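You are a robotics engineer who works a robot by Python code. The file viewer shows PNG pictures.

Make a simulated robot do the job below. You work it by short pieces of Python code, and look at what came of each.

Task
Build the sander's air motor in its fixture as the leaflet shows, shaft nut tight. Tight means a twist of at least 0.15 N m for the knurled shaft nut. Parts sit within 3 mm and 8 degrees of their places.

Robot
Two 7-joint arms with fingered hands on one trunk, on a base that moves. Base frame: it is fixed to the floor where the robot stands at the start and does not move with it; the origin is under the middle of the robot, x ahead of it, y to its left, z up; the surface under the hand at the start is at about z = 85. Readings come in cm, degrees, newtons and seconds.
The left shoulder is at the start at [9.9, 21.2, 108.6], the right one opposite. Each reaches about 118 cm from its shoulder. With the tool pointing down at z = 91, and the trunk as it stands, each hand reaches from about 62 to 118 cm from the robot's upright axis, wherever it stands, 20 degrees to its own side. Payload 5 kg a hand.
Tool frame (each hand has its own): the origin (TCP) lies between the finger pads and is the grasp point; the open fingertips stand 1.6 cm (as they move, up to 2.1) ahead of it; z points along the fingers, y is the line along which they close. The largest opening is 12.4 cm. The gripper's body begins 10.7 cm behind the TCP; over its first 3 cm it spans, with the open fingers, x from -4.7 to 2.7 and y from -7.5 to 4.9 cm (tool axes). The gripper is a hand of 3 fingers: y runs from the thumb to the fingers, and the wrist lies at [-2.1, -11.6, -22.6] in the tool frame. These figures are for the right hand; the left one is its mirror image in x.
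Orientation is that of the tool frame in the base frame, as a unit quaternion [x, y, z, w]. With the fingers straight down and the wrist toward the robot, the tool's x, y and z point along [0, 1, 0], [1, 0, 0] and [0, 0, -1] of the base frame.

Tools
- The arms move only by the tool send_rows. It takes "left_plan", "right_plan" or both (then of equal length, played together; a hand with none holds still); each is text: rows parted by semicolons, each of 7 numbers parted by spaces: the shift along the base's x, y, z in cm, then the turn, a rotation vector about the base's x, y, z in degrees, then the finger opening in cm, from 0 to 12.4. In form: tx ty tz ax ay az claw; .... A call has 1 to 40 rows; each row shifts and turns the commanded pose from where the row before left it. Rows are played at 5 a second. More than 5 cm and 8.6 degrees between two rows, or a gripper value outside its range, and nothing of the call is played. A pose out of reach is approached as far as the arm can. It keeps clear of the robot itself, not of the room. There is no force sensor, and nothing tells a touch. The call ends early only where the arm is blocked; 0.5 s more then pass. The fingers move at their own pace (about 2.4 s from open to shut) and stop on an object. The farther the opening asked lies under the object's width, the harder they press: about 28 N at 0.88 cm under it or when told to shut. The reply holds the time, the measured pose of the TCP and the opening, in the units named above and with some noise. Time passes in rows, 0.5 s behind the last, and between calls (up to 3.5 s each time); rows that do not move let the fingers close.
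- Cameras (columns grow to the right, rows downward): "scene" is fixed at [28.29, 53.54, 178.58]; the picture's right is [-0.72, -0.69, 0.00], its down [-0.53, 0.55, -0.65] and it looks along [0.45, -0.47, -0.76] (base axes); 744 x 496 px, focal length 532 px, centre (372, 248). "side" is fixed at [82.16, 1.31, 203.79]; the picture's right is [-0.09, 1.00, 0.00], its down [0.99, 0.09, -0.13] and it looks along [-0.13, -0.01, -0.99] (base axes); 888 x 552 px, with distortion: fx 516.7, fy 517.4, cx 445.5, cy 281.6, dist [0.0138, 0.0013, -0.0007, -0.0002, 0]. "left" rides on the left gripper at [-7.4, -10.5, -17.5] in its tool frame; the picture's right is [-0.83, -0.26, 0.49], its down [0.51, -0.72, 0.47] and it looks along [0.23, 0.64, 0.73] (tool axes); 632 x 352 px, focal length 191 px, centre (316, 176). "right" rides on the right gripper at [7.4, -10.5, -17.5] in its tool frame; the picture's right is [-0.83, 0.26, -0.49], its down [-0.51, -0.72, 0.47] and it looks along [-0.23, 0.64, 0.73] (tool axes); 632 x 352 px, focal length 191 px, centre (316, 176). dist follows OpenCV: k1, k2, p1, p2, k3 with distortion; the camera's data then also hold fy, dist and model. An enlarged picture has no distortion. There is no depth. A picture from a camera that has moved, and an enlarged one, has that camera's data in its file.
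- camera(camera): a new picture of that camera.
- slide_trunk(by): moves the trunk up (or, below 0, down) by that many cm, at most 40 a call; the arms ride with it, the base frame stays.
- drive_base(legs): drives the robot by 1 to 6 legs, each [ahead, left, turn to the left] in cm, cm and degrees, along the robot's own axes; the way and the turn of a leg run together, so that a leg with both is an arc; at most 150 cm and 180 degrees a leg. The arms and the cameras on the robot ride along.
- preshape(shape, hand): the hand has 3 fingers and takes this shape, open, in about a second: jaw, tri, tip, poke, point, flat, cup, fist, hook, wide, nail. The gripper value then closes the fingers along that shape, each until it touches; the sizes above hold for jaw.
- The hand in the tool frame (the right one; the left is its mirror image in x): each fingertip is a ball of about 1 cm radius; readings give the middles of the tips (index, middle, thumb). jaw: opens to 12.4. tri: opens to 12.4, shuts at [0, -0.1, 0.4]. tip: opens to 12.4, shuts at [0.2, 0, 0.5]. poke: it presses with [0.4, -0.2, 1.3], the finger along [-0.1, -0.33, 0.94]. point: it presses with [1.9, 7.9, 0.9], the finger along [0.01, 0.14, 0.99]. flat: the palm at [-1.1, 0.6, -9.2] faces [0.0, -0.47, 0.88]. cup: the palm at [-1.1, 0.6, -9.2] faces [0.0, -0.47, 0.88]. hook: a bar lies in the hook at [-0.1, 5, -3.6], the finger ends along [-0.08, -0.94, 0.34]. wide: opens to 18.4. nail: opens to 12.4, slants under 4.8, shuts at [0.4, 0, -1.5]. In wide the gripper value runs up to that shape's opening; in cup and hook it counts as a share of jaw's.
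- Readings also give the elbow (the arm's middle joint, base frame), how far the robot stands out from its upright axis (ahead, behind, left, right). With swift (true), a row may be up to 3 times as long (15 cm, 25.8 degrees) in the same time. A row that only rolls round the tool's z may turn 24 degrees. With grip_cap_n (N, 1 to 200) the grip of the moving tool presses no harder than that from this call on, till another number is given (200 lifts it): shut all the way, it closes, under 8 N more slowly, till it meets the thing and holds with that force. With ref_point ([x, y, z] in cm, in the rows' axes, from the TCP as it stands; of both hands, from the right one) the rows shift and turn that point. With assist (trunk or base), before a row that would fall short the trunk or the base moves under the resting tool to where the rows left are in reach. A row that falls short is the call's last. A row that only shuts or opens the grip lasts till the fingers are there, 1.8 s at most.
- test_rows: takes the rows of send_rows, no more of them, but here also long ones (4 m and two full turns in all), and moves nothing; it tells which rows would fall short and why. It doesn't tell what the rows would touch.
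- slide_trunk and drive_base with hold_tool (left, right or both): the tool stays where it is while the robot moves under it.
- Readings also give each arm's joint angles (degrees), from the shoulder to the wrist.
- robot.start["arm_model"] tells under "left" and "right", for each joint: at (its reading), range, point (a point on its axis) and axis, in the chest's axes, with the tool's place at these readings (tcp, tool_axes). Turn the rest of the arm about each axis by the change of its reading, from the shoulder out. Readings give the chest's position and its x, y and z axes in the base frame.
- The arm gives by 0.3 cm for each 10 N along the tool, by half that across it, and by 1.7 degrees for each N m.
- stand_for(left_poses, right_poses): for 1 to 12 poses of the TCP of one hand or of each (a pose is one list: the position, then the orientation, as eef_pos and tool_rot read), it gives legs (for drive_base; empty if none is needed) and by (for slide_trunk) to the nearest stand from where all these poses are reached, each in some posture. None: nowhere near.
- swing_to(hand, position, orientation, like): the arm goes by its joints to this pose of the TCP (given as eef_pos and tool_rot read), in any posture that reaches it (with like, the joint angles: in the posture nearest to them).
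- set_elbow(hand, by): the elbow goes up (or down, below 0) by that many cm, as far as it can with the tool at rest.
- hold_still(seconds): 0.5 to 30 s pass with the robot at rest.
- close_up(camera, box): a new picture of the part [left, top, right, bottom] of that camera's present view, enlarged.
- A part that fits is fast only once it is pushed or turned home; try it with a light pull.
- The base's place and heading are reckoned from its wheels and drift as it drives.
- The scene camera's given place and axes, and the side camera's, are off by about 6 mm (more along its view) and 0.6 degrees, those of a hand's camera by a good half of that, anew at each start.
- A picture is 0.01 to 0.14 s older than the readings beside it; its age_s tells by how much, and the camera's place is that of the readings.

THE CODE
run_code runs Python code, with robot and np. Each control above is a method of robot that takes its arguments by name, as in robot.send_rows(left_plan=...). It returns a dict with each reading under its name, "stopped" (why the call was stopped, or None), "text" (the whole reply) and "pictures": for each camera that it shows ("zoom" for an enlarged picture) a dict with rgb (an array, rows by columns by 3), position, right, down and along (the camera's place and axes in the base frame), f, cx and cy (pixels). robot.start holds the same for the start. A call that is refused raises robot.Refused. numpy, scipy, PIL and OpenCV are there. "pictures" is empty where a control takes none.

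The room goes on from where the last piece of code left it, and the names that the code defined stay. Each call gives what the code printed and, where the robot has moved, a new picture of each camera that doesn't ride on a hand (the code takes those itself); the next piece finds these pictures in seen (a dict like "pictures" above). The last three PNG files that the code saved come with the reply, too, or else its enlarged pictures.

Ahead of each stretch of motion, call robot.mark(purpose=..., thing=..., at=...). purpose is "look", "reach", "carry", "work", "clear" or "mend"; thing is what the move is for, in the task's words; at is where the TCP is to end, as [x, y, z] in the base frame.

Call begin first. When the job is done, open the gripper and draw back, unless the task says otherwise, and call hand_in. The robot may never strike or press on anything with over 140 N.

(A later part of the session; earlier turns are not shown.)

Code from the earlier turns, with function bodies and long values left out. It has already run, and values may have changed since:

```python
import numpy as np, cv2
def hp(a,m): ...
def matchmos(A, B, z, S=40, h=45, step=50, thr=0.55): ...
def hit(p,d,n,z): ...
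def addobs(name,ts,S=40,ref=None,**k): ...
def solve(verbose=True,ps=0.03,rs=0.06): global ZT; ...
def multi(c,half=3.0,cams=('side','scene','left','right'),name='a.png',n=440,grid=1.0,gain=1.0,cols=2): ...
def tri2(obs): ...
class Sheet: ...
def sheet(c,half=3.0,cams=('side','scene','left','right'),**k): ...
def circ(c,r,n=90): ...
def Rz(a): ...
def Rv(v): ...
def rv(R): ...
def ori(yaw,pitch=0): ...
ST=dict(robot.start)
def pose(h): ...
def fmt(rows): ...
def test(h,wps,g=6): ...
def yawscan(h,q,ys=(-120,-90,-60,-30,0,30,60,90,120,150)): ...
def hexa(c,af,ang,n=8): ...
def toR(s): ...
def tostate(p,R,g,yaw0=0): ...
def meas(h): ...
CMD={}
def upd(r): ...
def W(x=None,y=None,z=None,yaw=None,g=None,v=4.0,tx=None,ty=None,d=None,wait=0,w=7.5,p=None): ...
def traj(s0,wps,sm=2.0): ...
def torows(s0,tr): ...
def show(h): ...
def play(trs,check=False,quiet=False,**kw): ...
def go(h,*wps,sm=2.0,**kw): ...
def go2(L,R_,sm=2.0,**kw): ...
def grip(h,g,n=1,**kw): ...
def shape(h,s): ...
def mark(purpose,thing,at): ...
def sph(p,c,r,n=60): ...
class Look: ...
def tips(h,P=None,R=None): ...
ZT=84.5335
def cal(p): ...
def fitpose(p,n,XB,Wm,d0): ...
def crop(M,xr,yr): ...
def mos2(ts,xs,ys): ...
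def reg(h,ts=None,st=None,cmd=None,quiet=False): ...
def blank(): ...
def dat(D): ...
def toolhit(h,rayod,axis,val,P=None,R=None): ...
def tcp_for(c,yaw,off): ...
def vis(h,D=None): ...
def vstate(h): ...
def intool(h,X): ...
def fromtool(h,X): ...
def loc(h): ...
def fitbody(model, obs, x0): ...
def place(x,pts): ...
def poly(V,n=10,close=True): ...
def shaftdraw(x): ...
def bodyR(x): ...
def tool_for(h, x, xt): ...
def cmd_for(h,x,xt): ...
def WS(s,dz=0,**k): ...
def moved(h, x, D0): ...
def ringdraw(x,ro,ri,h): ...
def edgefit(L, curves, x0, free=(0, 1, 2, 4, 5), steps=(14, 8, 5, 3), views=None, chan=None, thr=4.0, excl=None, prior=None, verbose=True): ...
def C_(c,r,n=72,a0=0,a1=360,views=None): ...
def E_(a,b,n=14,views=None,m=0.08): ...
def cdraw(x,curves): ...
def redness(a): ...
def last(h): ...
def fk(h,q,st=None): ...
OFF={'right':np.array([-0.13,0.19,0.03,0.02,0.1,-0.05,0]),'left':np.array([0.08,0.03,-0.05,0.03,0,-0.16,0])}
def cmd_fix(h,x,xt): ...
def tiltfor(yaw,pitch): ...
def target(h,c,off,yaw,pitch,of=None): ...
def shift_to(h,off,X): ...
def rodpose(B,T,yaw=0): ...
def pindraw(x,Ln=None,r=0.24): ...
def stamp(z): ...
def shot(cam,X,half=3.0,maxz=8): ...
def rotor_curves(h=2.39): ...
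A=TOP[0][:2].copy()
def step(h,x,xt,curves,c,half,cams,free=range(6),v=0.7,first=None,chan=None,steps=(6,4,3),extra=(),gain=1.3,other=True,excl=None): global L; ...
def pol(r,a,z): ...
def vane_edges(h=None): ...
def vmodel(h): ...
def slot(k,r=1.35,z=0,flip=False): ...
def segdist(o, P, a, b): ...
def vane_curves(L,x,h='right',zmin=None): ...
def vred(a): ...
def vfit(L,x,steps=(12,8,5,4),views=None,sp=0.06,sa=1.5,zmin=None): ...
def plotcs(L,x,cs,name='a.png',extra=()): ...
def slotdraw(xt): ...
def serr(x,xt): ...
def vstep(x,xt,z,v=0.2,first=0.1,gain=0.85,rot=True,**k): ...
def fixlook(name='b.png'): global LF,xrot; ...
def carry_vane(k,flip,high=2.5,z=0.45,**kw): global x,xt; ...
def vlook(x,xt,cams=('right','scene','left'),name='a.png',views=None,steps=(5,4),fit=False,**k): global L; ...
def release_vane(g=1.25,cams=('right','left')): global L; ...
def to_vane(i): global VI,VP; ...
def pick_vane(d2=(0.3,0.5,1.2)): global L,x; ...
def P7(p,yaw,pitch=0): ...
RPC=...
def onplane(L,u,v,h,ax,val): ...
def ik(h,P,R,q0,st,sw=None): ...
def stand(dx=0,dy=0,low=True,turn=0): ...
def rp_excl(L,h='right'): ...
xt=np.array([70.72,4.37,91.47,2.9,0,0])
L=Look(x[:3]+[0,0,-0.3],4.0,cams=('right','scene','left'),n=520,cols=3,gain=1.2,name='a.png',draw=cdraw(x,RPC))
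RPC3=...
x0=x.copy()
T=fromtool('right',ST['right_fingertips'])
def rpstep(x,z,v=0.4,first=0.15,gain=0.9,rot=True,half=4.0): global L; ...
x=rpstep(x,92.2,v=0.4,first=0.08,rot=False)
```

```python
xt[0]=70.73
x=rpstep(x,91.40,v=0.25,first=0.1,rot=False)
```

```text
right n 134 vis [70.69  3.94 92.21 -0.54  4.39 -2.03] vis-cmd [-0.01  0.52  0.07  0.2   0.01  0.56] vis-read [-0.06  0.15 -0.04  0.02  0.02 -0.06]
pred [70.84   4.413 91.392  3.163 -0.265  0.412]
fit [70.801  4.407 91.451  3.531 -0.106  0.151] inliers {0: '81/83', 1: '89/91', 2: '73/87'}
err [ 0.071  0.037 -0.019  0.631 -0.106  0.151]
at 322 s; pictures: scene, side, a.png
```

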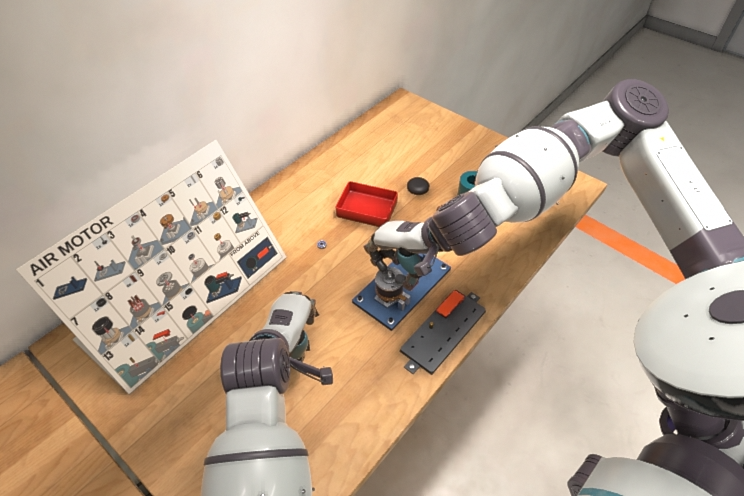

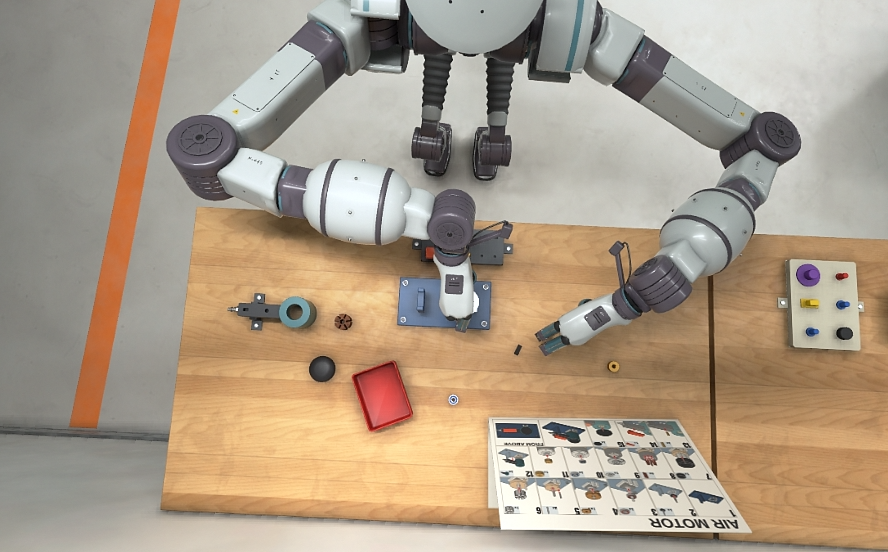

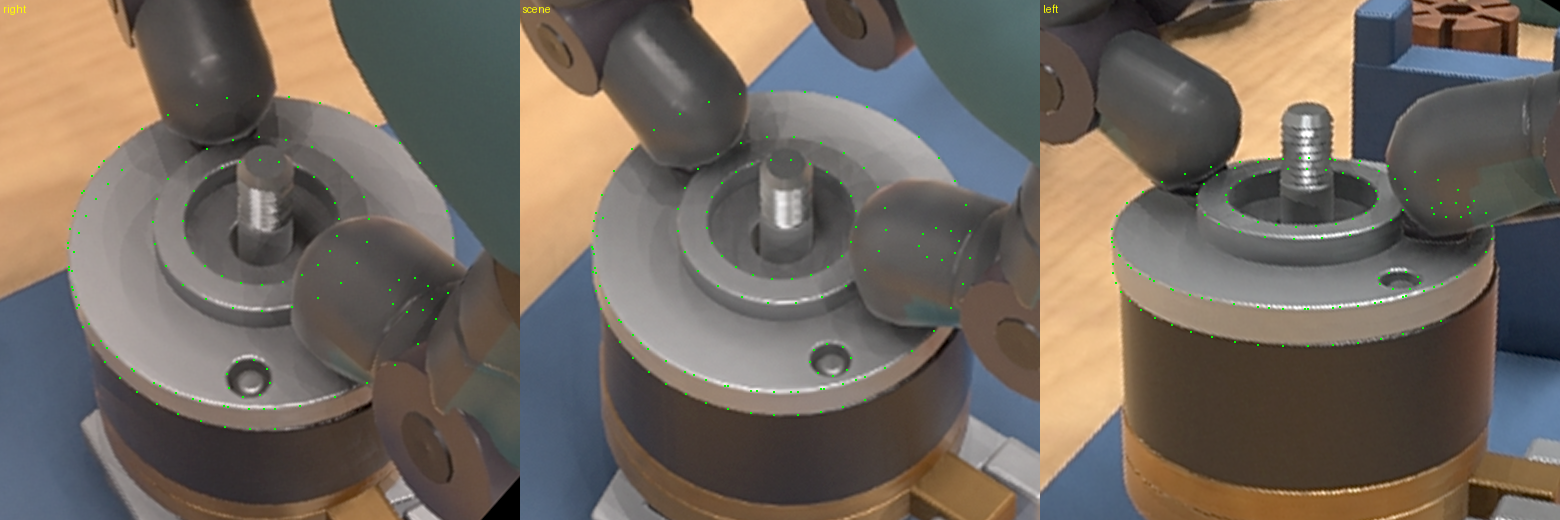

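```python
xb=x.copy();D0=last('right')
go('right',W(d=[-0.07,-0.03,0.02],v=0.1),sm=1,quiet=True)
loc('right');reg('left',quiet=True);x=moved('right',xb,D0);print('pred',x.round(3))
L=Look(x[:3]+[0,0,0.9],2.2,cams=('right','scene','left'),n=520,cols=3,gain=1.4,name=None)
x=edgefit(L,RPC3,x,free=(0,1,2,3),steps=(6,4,3),excl=rp_excl(L));L.plot('a.png',draw=cdraw(x,RPC3)+[circ([A[0],A[1],93.95],0.27,20)])
```

```text
right n 131 vis [70.63  3.87 92.2  -0.55  4.4  -2.08] vis-cmd [-0.    0.48  0.04  0.2   0.02  0.51] vis-read [ 0.05  0.11  0.03  0.02  0.12 -0.03]
pred [70.736  4.337 91.446  3.524 -0.091  0.1  ]
fit [70.737  4.369 91.469  3.337 -0.091  0.1  ] inliers {0: '29/32', 1: '24/24', 2: '47/51'}
at 323 s; pictures: scene, side, a.png
```

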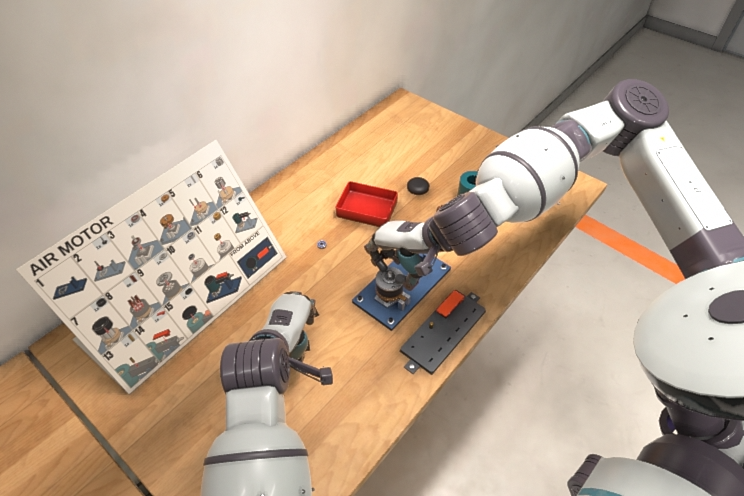

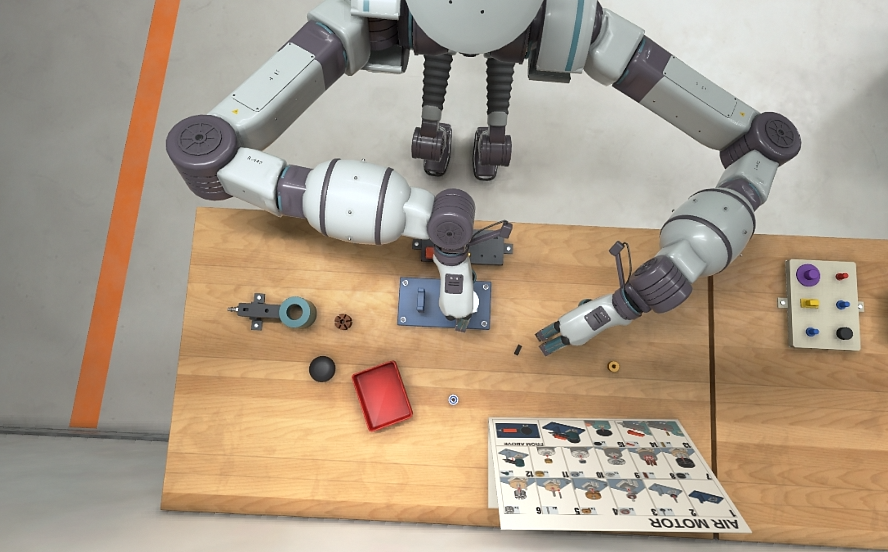

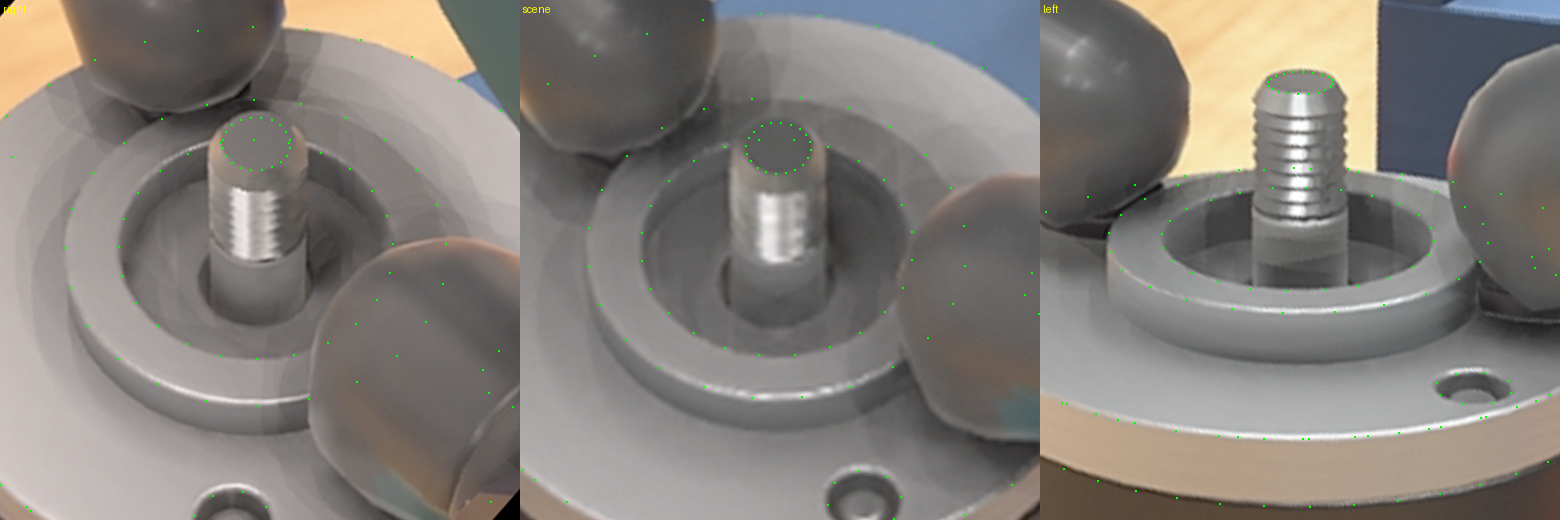

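```python
xrpF=x.copy()
mark('clear','rear plate',CMD['right'][:3]+[0,0,3])
grip('right',3.5,n=2,grip_cap_n=200)
BB=np.array([92.29,3.92,ZT,0,0,0])
OFF['right']=np.array([0.08,0.48,0.05,0.15,0.03,0.25,0])
NP=np.array([0.40,-0.1,-0.25])
s=target('right',[BB[0],BB[1],ZT+0.7+0.45],NP,0,-1.5);print(s)
mark('reach','blue bearing',s-[0,0,1.1,0,0,0,0])
go('right',W(d=[0,0,2.8],v=1.2),W(78,s[1],95.6,v=3),W(89,s[1],90,tx=s[4],ty=s[5],v=3.2),WS(s,1.3,g=3.0,v=2.2),WS(s,v=0.9),check=True)
loc('right');reg('left',quiet=True);T=fromtool('right',ST['right_fingertips']);print(T[[0,2]]-BB[:3],T[[0,2]].mean(0)-BB[:3])
BBC=[C_([0,0,0.7],1.1,48),C_([0,0,0.7],0.44,24)]
L=Look(BB[:3]+[0,0,0.8],2.8,cams=('right','scene'),n=520,cols=3,gain=1.2,name=None)
BB=edgefit(L,BBC,BB,free=(0,1),steps=(6,4,3));L.plot('a.png',draw=cdraw(BB,BBC),balls=[np.r_[T[0],1],np.r_[T[2],1]])
LF=Look([A[0],A[1],92.3],3.3,cams=('side','scene','left'),n=440,cols=3,gain=1.0,name=None)
xrpF=edgefit(LF,RPC[:3],xrpF,free=(0,1,2),steps=(4,3));LF.plot('b.png',draw=cdraw(xrpF,RPC)+[circ([A[0],A[1],93.95],0.27,20)])
```

```text
right t 324.0 meas [70.69  3.7  92.07 -0.57  4.29 -2.05  3.52] err [ 0.06  0.31 -0.09  0.18 -0.1   0.54] tips [[0.4, 2.71, -1.47], [-1.26, -0.49, -5.89], [0.32, -2.94, -1.59]]
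[92.317  3.04  85.386 -0.15  -0.03  -1.75   3.5  ]
right t 327.3 meas [92.3   3.37 85.33  0.32  0.   -1.3   2.92] err [-0.02  0.33 -0.06  0.47  0.03  0.45] tips [[0.52, 2.51, -1.41], [-1.25, -0.51, -5.69], [0.33, -2.59, -1.61]]
right n 50 vis [92.45  3.6  85.21  0.25  0.1  -1.33] vis-cmd [ 0.13  0.56 -0.18  0.4   0.13  0.42] vis-read [ 0.15  0.23 -0.12 -0.07  0.09 -0.04]
[[ 2.632  0.204  2.145]
 [-2.47  -0.009  2.226]] [0.081 0.097 2.186]
fit [92.29   3.946 84.534  0.     0.     0.   ] inliers {0: '38/39', 1: '21/22'}
fit [70.725  4.371 91.468  3.337 -0.091  0.1  ] inliers {0: '70/84', 1: '88/96', 2: '109/115'}
at 327 s; pictures: scene, side, a.png, b.png
```

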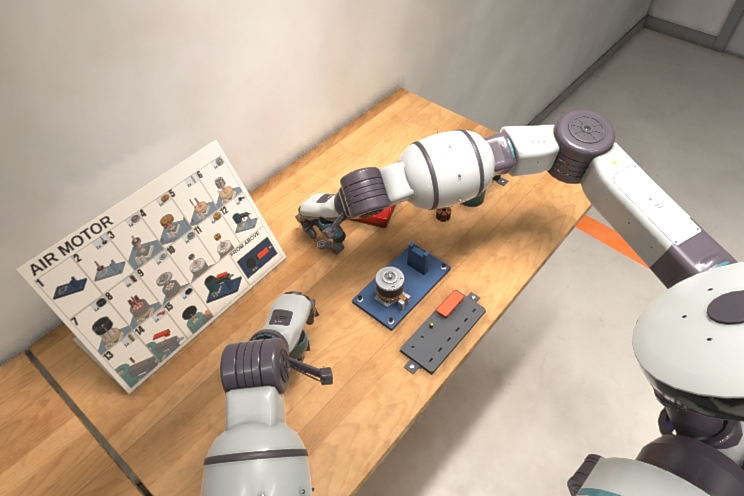

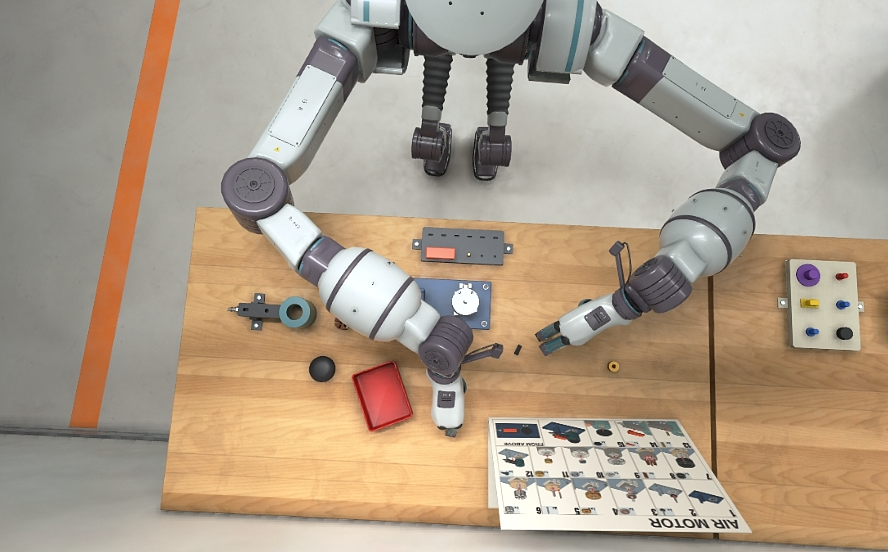

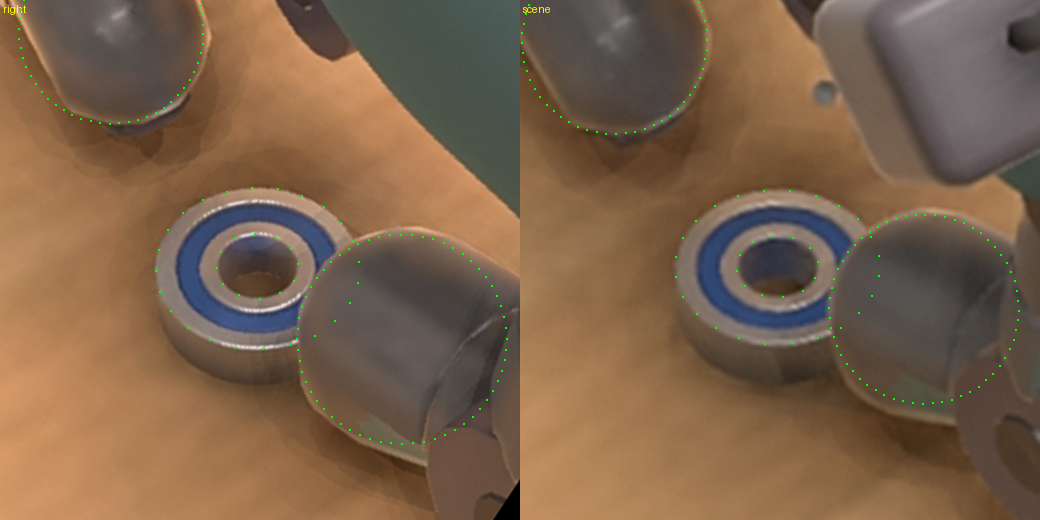

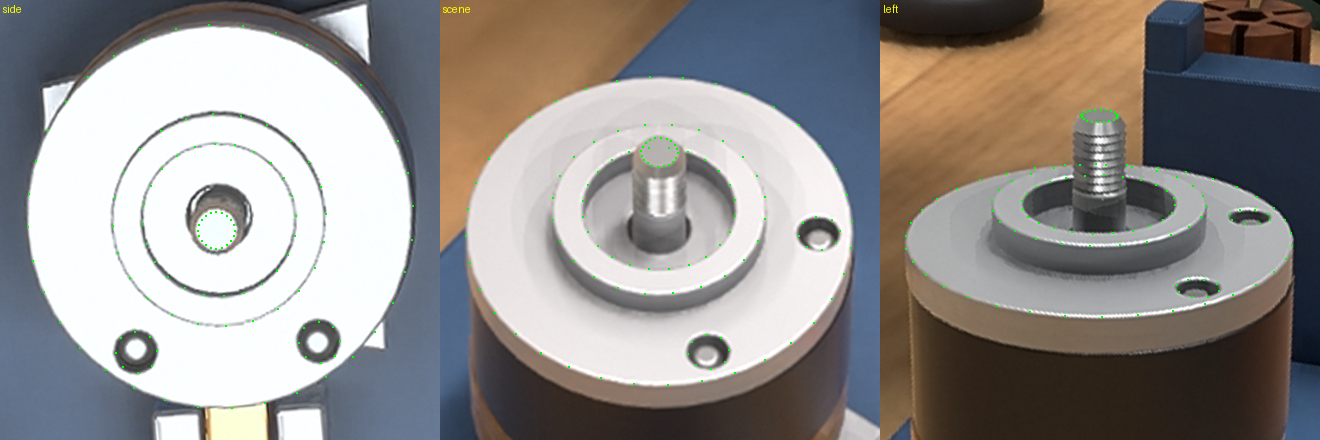

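```python
d=shift_to('right',[0.43,0.0,0],BB[:3]);print(d)
go('right',W(d=[d[0],d[1],-0.4],v=0.4),W(d=[0,0,-0.52],v=0.35),sm=1)
grip('right',0,n=5,grip_cap_n=5)
loc('right');T=fromtool('right',ST['right_fingertips']);print(T[[0,2]]-BB[:3])
mark('carry','blue bearing',[A[0],A[1],92.5])
go('right',W(d=[0,0,1.0],v=0.6),W(d=[-0.6,0,1.2],v=0.8),sm=1)
loc('right');T=fromtool('right',ST['right_fingertips']);print(T[[0,2]]-BB[:3])
xg=np.r_[fromtool('right',[0.43,0,-0.05]),0,0,0]
L=Look(xg[:3]+[0,0,0.5],2.4,cams=('right','scene'),n=520,cols=3,gain=1.2,name='a.png',draw=cdraw(xg,BBC))
```

```text
[-0.156 -0.079 -0.677]
right t 329.0 meas [92.03  3.34 84.49  0.16  0.16 -1.46  3.03] err [-0.13  0.38  0.02  0.31  0.19  0.29] tips [[0.42, 2.45, -1.53], [-1.25, -0.51, -5.69], [0.33, -2.59, -1.61]]
right t 330.5 meas [92.06  3.35 84.48  0.16  0.   -1.3   1.55] err [-0.1   0.39  0.01  0.31  0.03  0.45] tips [[0.46, 1.62, -1.53], [-1.29, -0.47, -6.29], [0.36, -2.1, -1.71]]
right n 48 vis [92.3   3.59 84.43  0.23  0.12 -1.42] vis-cmd [ 0.13  0.63 -0.03  0.38  0.15  0.33] vis-read [ 0.24  0.24 -0.05  0.07  0.12 -0.12]
[[ 1.585  0.109  1.469]
 [-2.138 -0.006  1.557]]
right t 331.9 meas [91.66  3.33 86.65  0.16  0.   -1.46  1.32] err [ 0.1   0.37 -0.02  0.31  0.03  0.29] tips [[0.42, 1.53, -1.42], [-1.29, -0.34, -6.6], [0.33, -2.01, -1.59]]
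right n 60 vis [91.81  3.53 86.6   0.22  0.13 -1.42] vis-cmd [ 0.25  0.57 -0.07  0.37  0.16  0.33] vis-read [ 0.15  0.2  -0.05  0.06  0.13  0.04]
[[ 1.017  0.005  3.523]
 [-2.526 -0.099  3.605]]
at 332 s; pictures: scene, side, a.png
```

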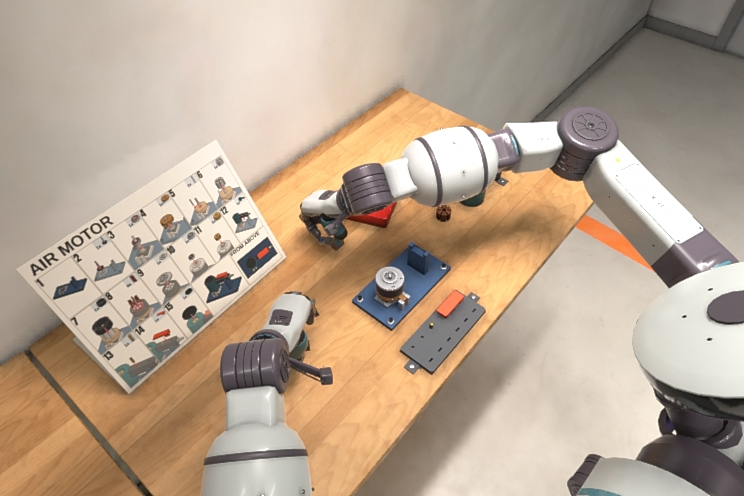

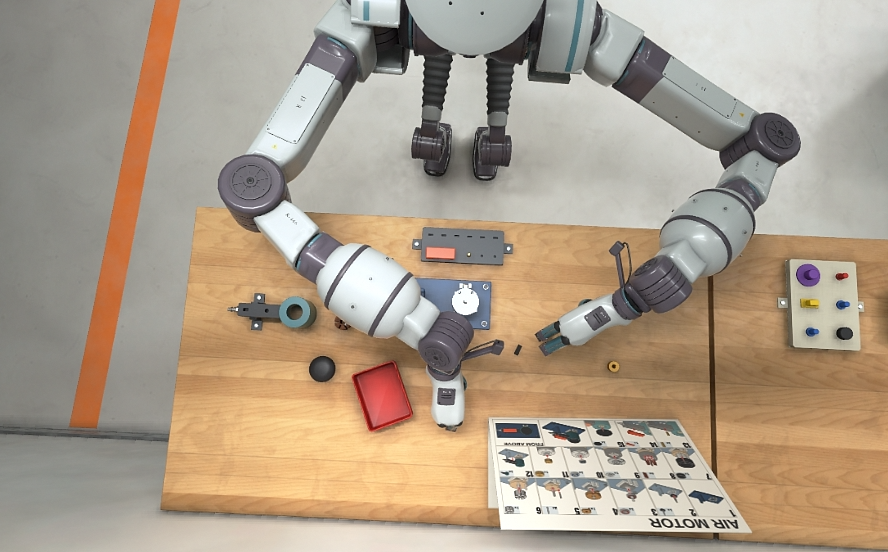

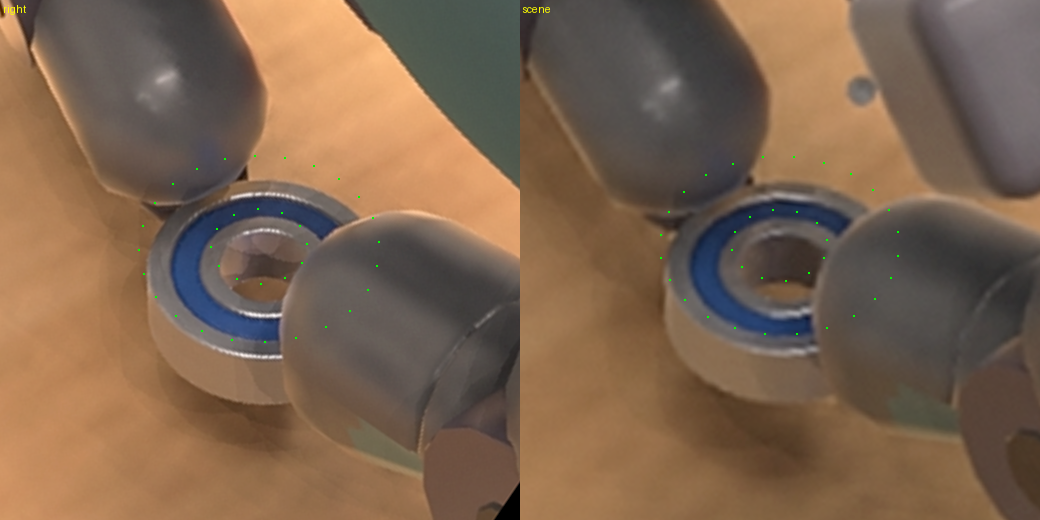

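```python
xg=np.r_[fromtool('right',[0.42,0.1,0.45]),0,0,0]
xg=edgefit(L,BBC,xg,free=range(6),steps=(12,8,5,3),excl=rp_excl(L),prior=lambda y:np.r_[(y[2]-xg[2])/0.01,y[3]/0.1]);L.plot('b.png',draw=cdraw(xg,BBC));print(intool('right',xg[:3]))
x=xg.copy();x[4:]=np.clip(x[4:],-6,6)
xt=np.array([70.715,4.375,91.86,0,0,0])
OFF['right']=np.array([-0.05,0.48,0.05,0.2,0.0,0.45,0])
xb=x.copy();D0=last('right');t=xt.copy();t[2]=94.9;s=cmd_fix('right',x,t);print(s)
go('right',W(d=[-2,0,3.5],v=1.2),W(81,s[1],s[2]+0.3,tx=s[4],ty=s[5],v=2.2),WS(s+[2,0,0,0,0,0,0],0.5,v=2.2),WS(s,v=1.0),sm=3,check=True)
loc('right');reg('left',quiet=True);x=moved('right',xb,D0);print('pred',x)
L=Look(x[:3]+[0,0,0.0],2.2,cams=('right','scene','left'),n=520,cols=3,gain=1.3,name='a.png',draw=cdraw(x,BBC))
```

```text
fit [91.896  3.857 86.151 -0.     1.87   1.586] inliers {0: '18/20', 1: '5/7'}
[0.328 0.072 0.45 ]
[70.671  3.58  95.305  0.043 -1.739 -3.453  0.   ]
right t 335.6 meas [70.55  3.82 95.26  0.32 -1.69 -3.16  1.32] err [-0.12  0.24 -0.05  0.28  0.05  0.29] tips [[0.42, 1.53, -1.42], [-1.26, -0.45, -6.59], [0.33, -2.01, -1.59]]
right n 141 vis [70.55  4.01 95.23  0.21 -1.68 -3.12] vis-cmd [-0.12  0.43 -0.07  0.16  0.06  0.33] vis-read [ 0.    0.19 -0.03 -0.12  0.01  0.05]
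pred [70.649  4.325 94.777 -0.033  0.058 -0.117]
at 336 s; pictures: scene, side, b.png, a.png
```

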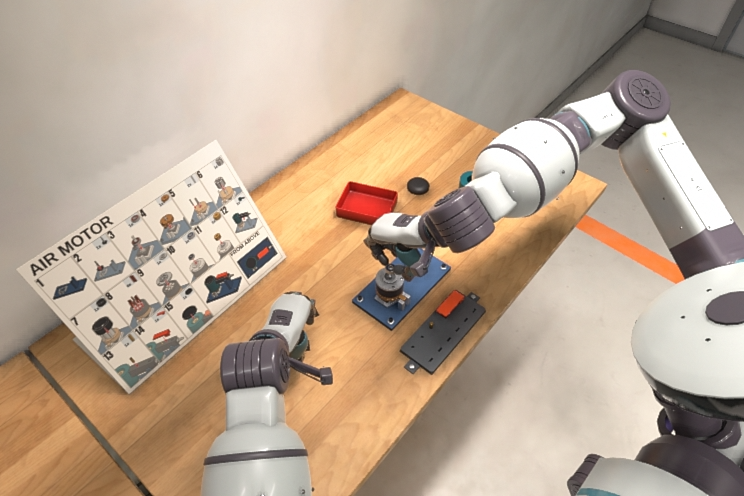

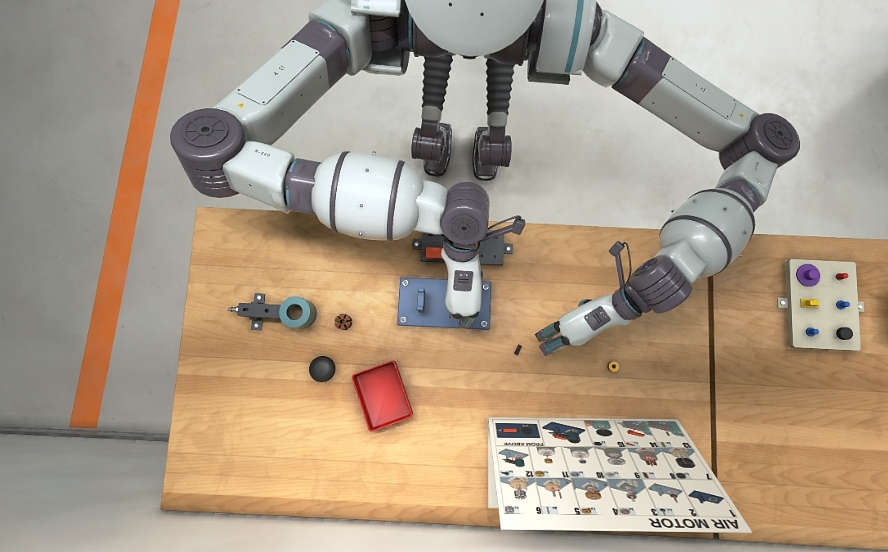

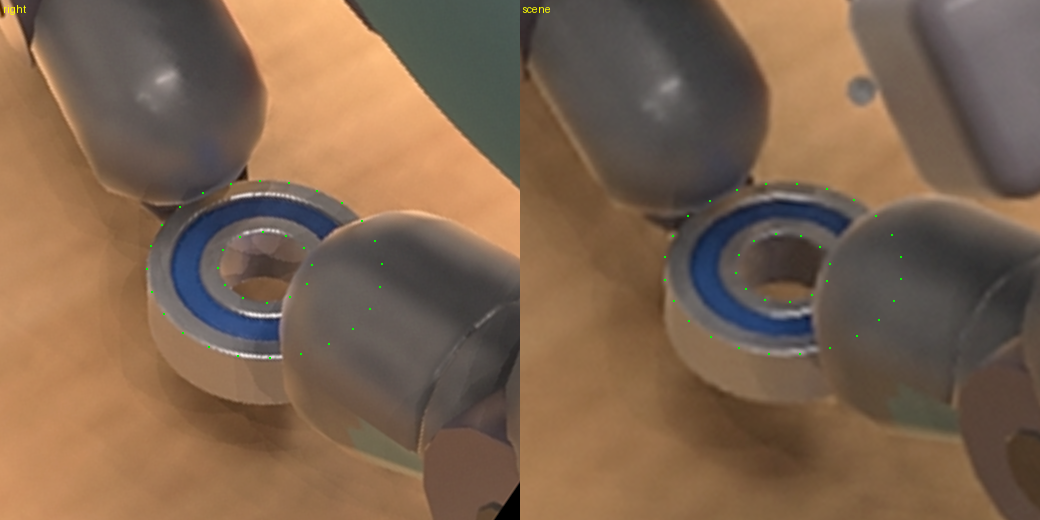

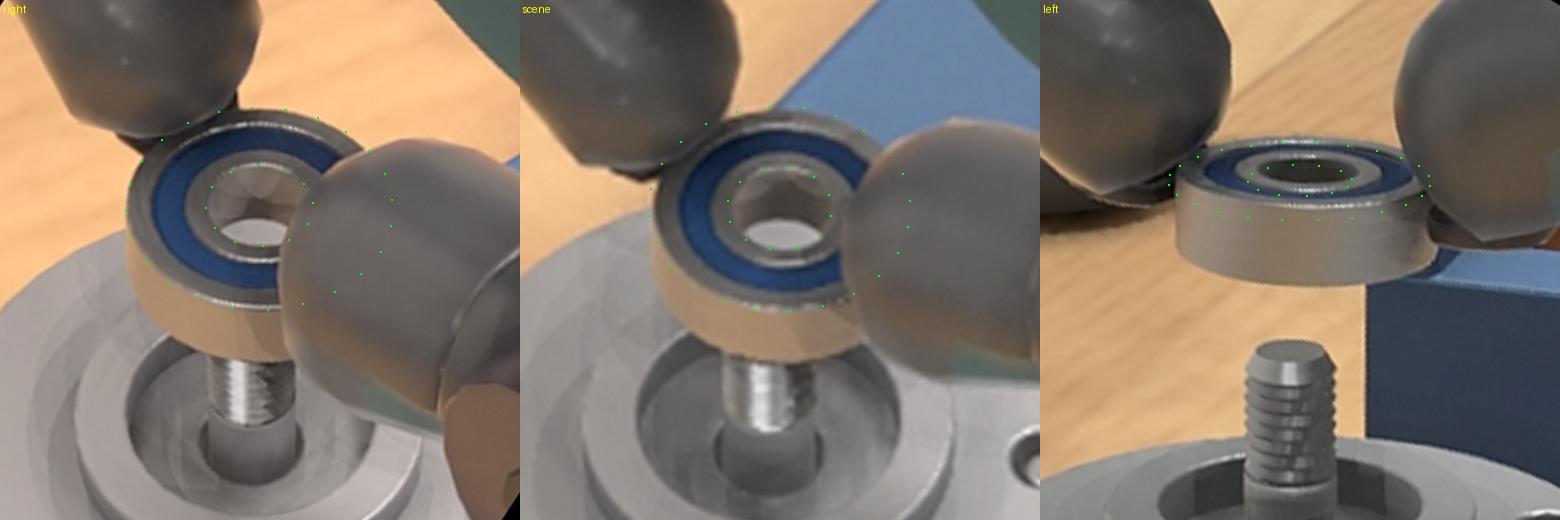

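```python
BBC3=[C_([0,0,0.7],1.1,48),C_([0,0,0],1.1,30,20,150,views=(2,)),C_([0,0,0],1.1,24,80,170,views=(0,1)),C_([0,0,0.7],0.44,24)]
def blue(a): return 3*(a[...,2]-a[...,0])
x0=x.copy();x0[2]+=0.05;x0[4]=3
x=edgefit(L,BBC3,x0,free=(0,1,2,4,5),steps=(8,5,4,3),excl=rp_excl(L));L.plot('a.png',draw=cdraw(x,BBC3)+[circ([A[0],A[1],93.95],0.27,20)])
```

```text
fit [70.583  4.396 94.885 -0.033  3.421 -0.333] inliers {0: '20/22', 1: '15/16', 2: '40/42'}
at 336 s; pictures: a.png
```

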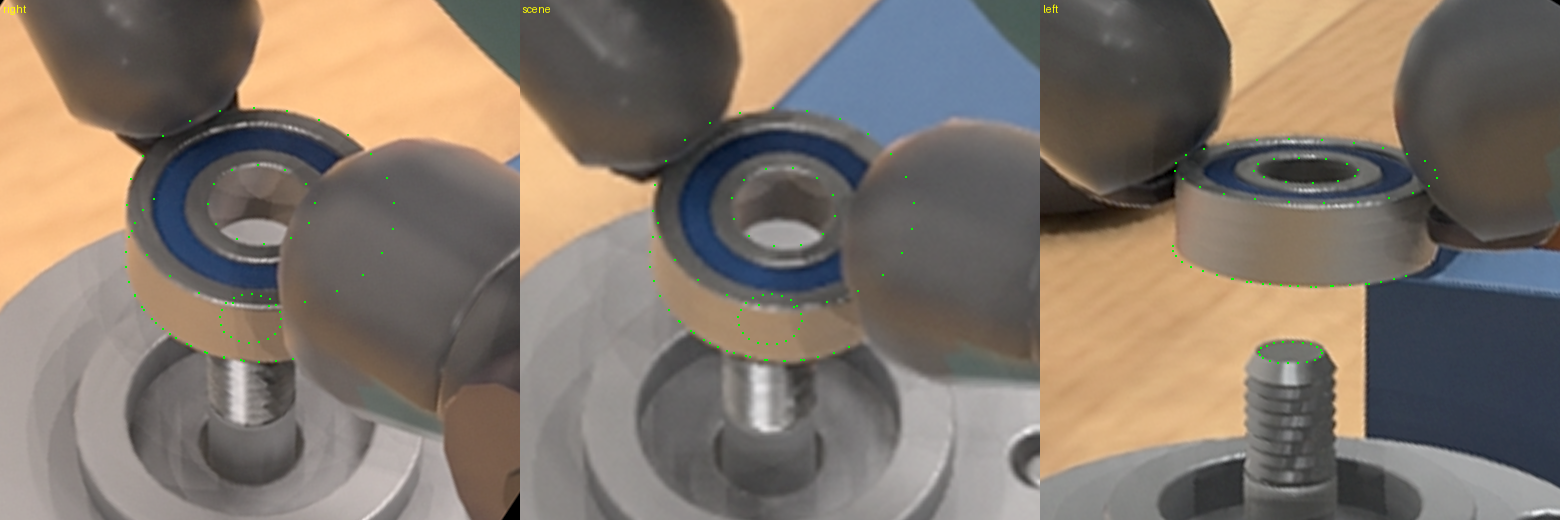

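```python
def bstep(x,z,curves,v=0.4,first=0.15,gain=0.9,rot=True,half=2.2,dz_=0.1,free=(0,1,2,4,5),h='right',cams=('right','scene','left'),steps=(6,4,3),excl=True,fit=True):
    global L
    xb=x.copy();D0=last(h);t=xt.copy();t[2]=z;t[:2]=x[:2]+gain*(t[:2]-x[:2])
    if 3 not in free: t[3]=x[3]
    if not rot: t[3:]=x[3:]
    s=cmd_for(h,x,t);dz=CMD[h][2]-s[2]
    if not rot: s[3:6]=CMD[h][3:6]
    go(h,WS(s,dz-min(first,abs(dz)/2),v=0.25,w=2),WS(s,v=v),quiet=True)
    loc(h);reg('left' if h=='right' else 'right',quiet=True);x=moved(h,xb,D0);print('pred',x.round(3))
    L=Look(x[:3]+[0,0,dz_],half,cams=cams,n=520,cols=3,gain=1.3,name=None)
    if fit: x=edgefit(L,curves,x,free=free,steps=steps,excl=rp_excl(L,h) if excl else None)
    L.plot('a.png',draw=cdraw(x,curves));print('err',(x-xt).round(3));return x
x=bstep(x,94.15,BBC3,first=0.4)
```

```text
right n 135 vis [70.7   4.12 94.63  0.3  -5.1  -2.96] vis-cmd [-0.09  0.54  0.04  0.16  0.05  0.16] vis-read [-0.03  0.18  0.06  0.06  0.07 -0.03]
pred [70.726  4.487 94.264 -0.028 -0.004 -0.171]
fit [70.727  4.473 94.264 -0.028 -0.909 -0.03 ] inliers {0: '20/21', 1: '8/9', 2: '41/43'}
err [ 0.012  0.098  2.404 -0.028 -0.909 -0.03 ]
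at 338 s; pictures: scene, side, a.png
```

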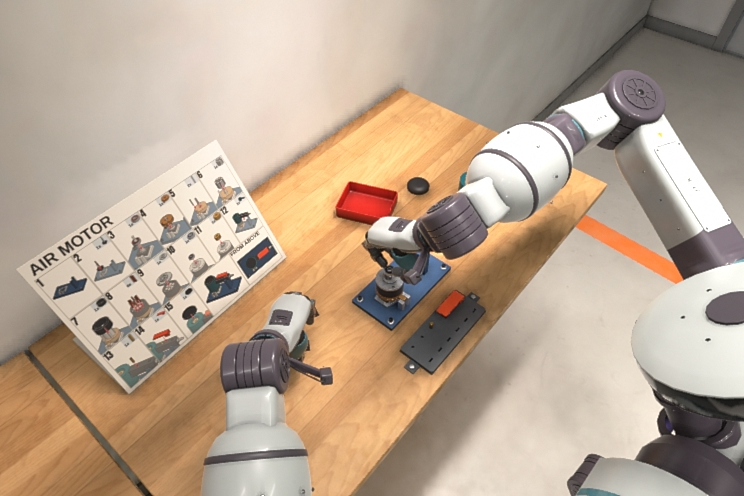

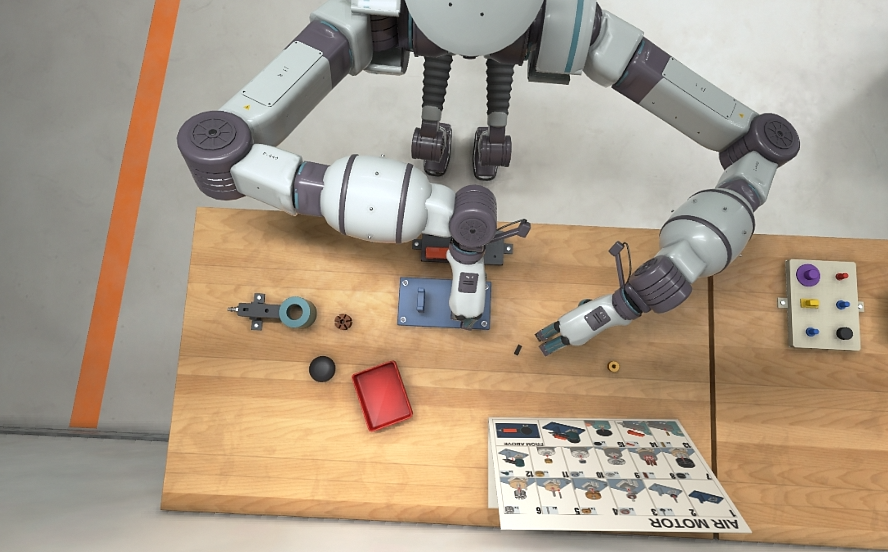

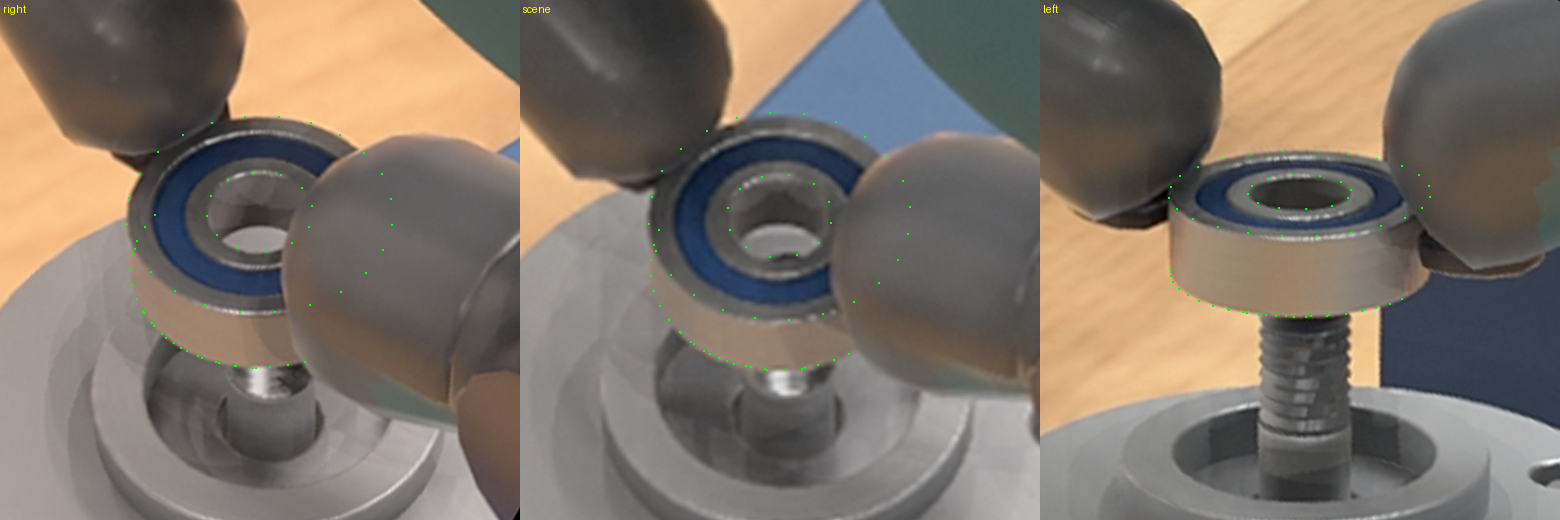

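```python
x=bstep(x,92.72,BBC3,first=0.15,gain=0.7,rot=False,v=0.35)
```

```text
right n 135 vis [70.73  4.08 93.05  0.33 -5.08 -2.94] vis-cmd [-0.06  0.56 -0.    0.19  0.08  0.18] vis-read [ 0.02  0.2  -0.16  0.    0.02 -0.09]
pred [70.755  4.43  92.678 -0.004 -0.887 -0.011]
fit [70.769  4.418 92.664 -0.004 -0.682 -0.97 ] inliers {0: '10/11', 1: '19/20', 2: '24/25'}
err [ 0.054  0.043  0.804 -0.004 -0.682 -0.97 ]
at 339 s; pictures: scene, side, a.png
```

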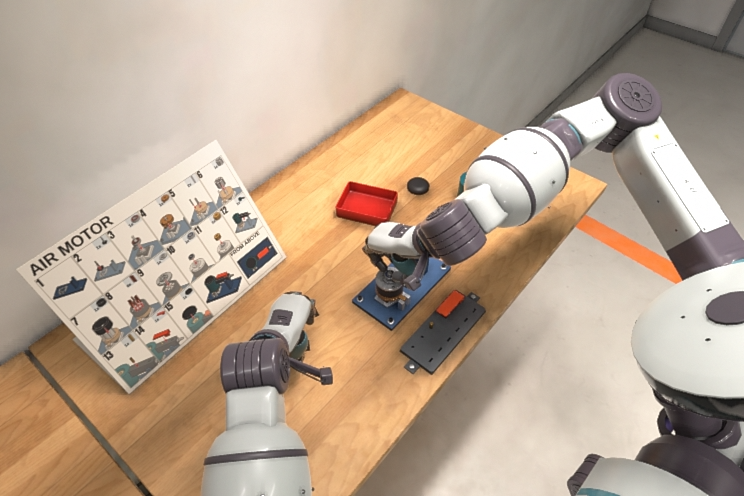

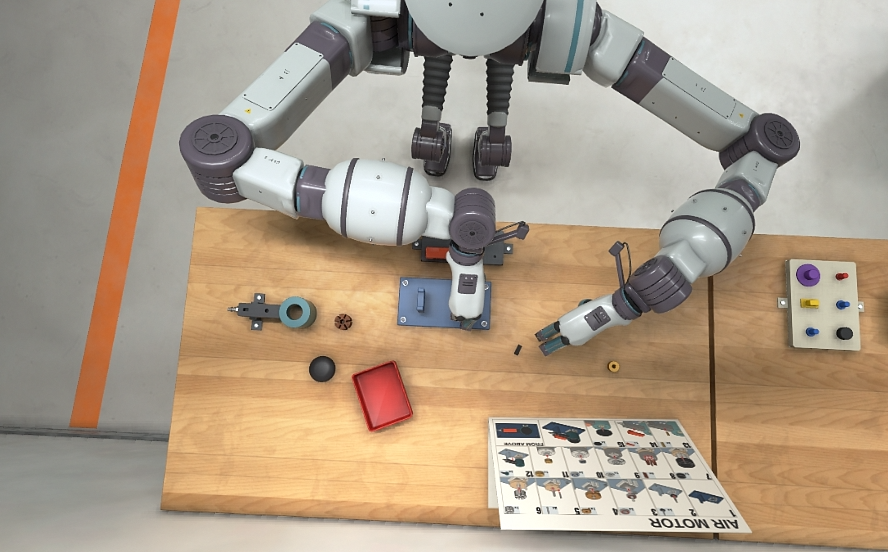

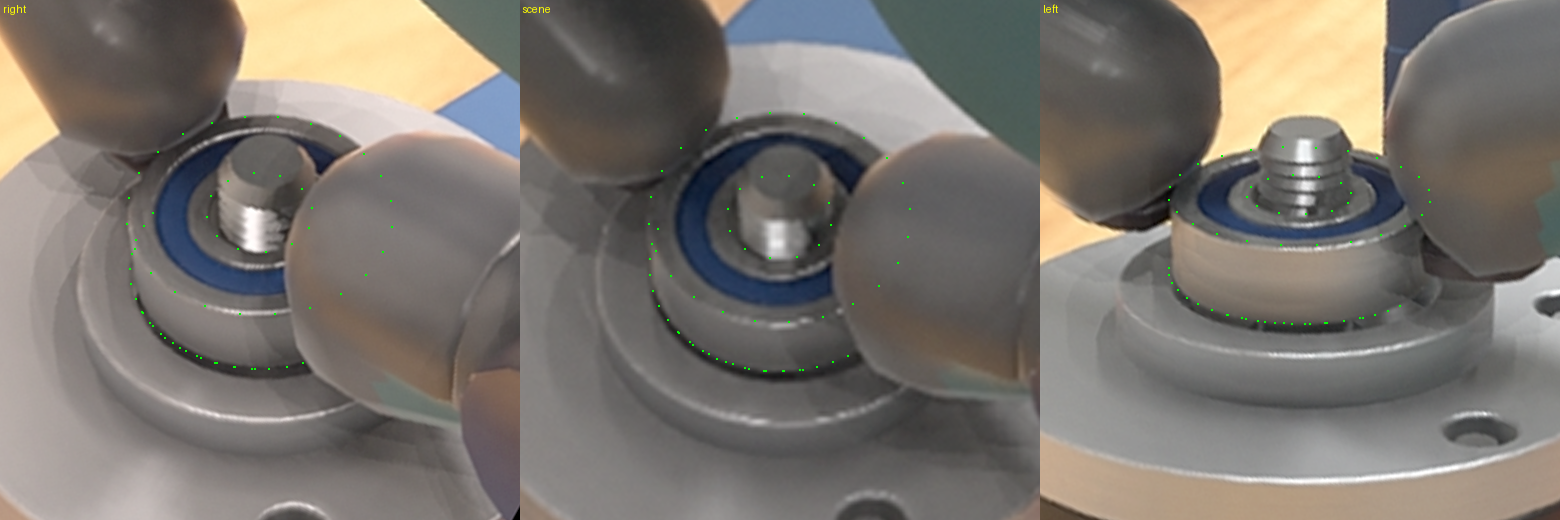

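```python
x=bstep(x,92.36,BBC3,first=0.03,gain=1.0,rot=False,v=0.15,fit=False)
```

```text
right n 135 vis [70.69  4.08 92.81  0.31 -5.1  -2.95] vis-cmd [-0.03  0.61  0.06  0.17  0.06  0.17] vis-read [-0.04  0.09 -0.08  0.06  0.16  0.06]
pred [70.737  4.424 92.424 -0.024 -0.7   -0.981]
err [ 0.022  0.049  0.564 -0.024 -0.7   -0.981]
at 340 s; pictures: scene, side, a.png
```

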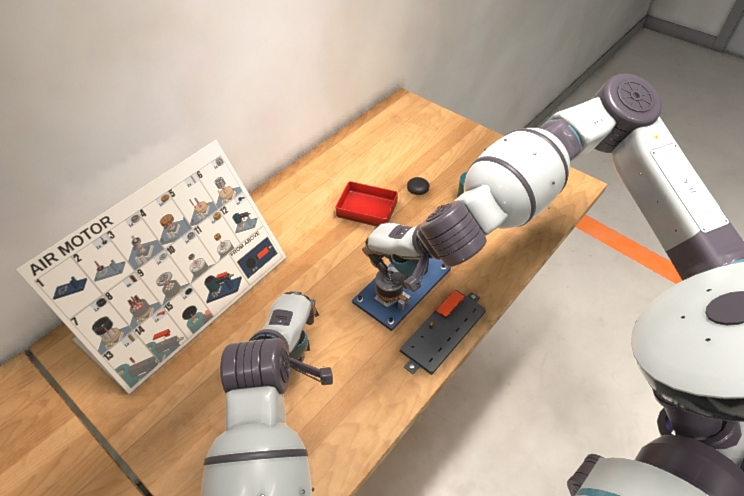

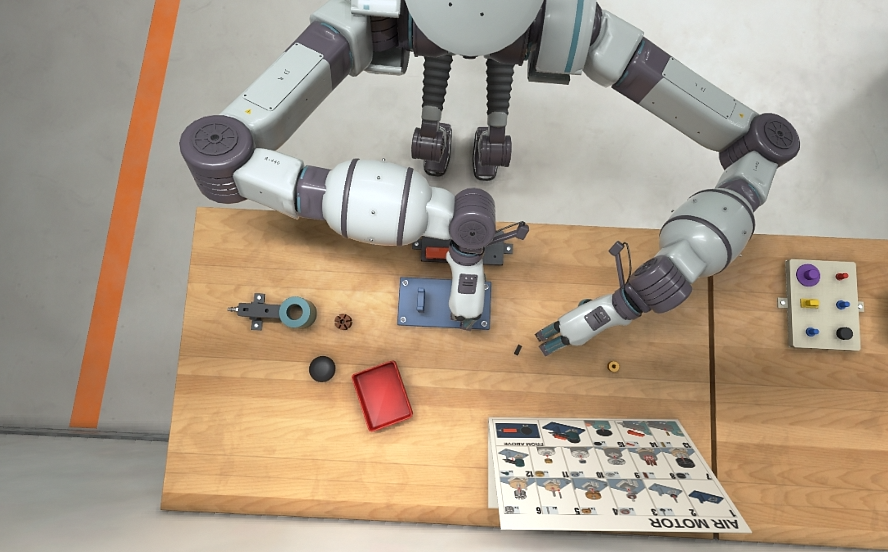

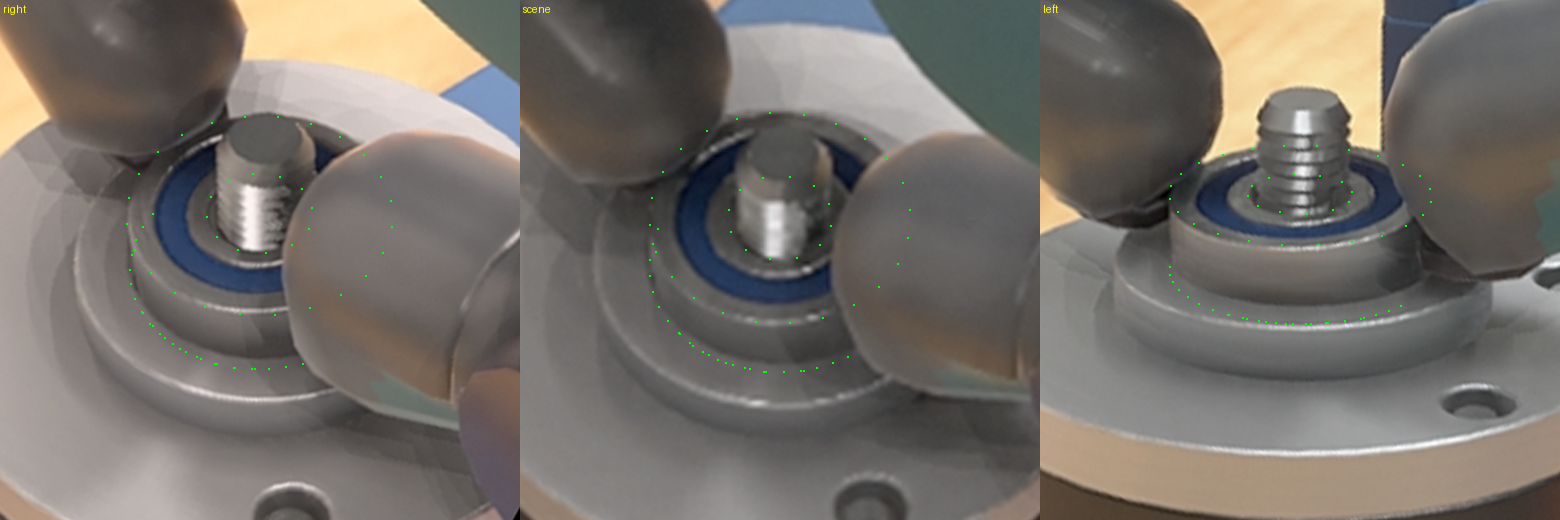

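```python
mark('clear','blue bearing',CMD['right'][:3]+[0,0,3])
s=CMD['right'].copy();s[6]=2.7;tr=[s.copy(),s.copy(),s.copy()];tr[1][2]+=0.08;tr[2][2]+=0.15
play({'right':np.array(tr)},grip_cap_n=200)
loc('right');reg('left',quiet=True)
L=Look([A[0],A[1],92.7],2.4,cams=('right','scene','left'),n=440,cols=3,gain=1.3)
```

```text
right t 341.8 meas [70.74  4.   92.89  0.24 -5.26 -3.01  2.62] err [ 0.01  0.53 -0.    0.1  -0.1   0.11] tips [[0.35, 2.3, -1.42], [-1.24, -0.52, -5.76], [0.18, -2.4, -1.55]]
right n 135 vis [70.7   4.09 92.81  0.31 -5.1  -2.96] vis-cmd [-0.03  0.62 -0.08  0.16  0.05  0.16] vis-read [-0.04  0.09 -0.08  0.06  0.16  0.05]
at 342 s; pictures: scene, side, a.png
```

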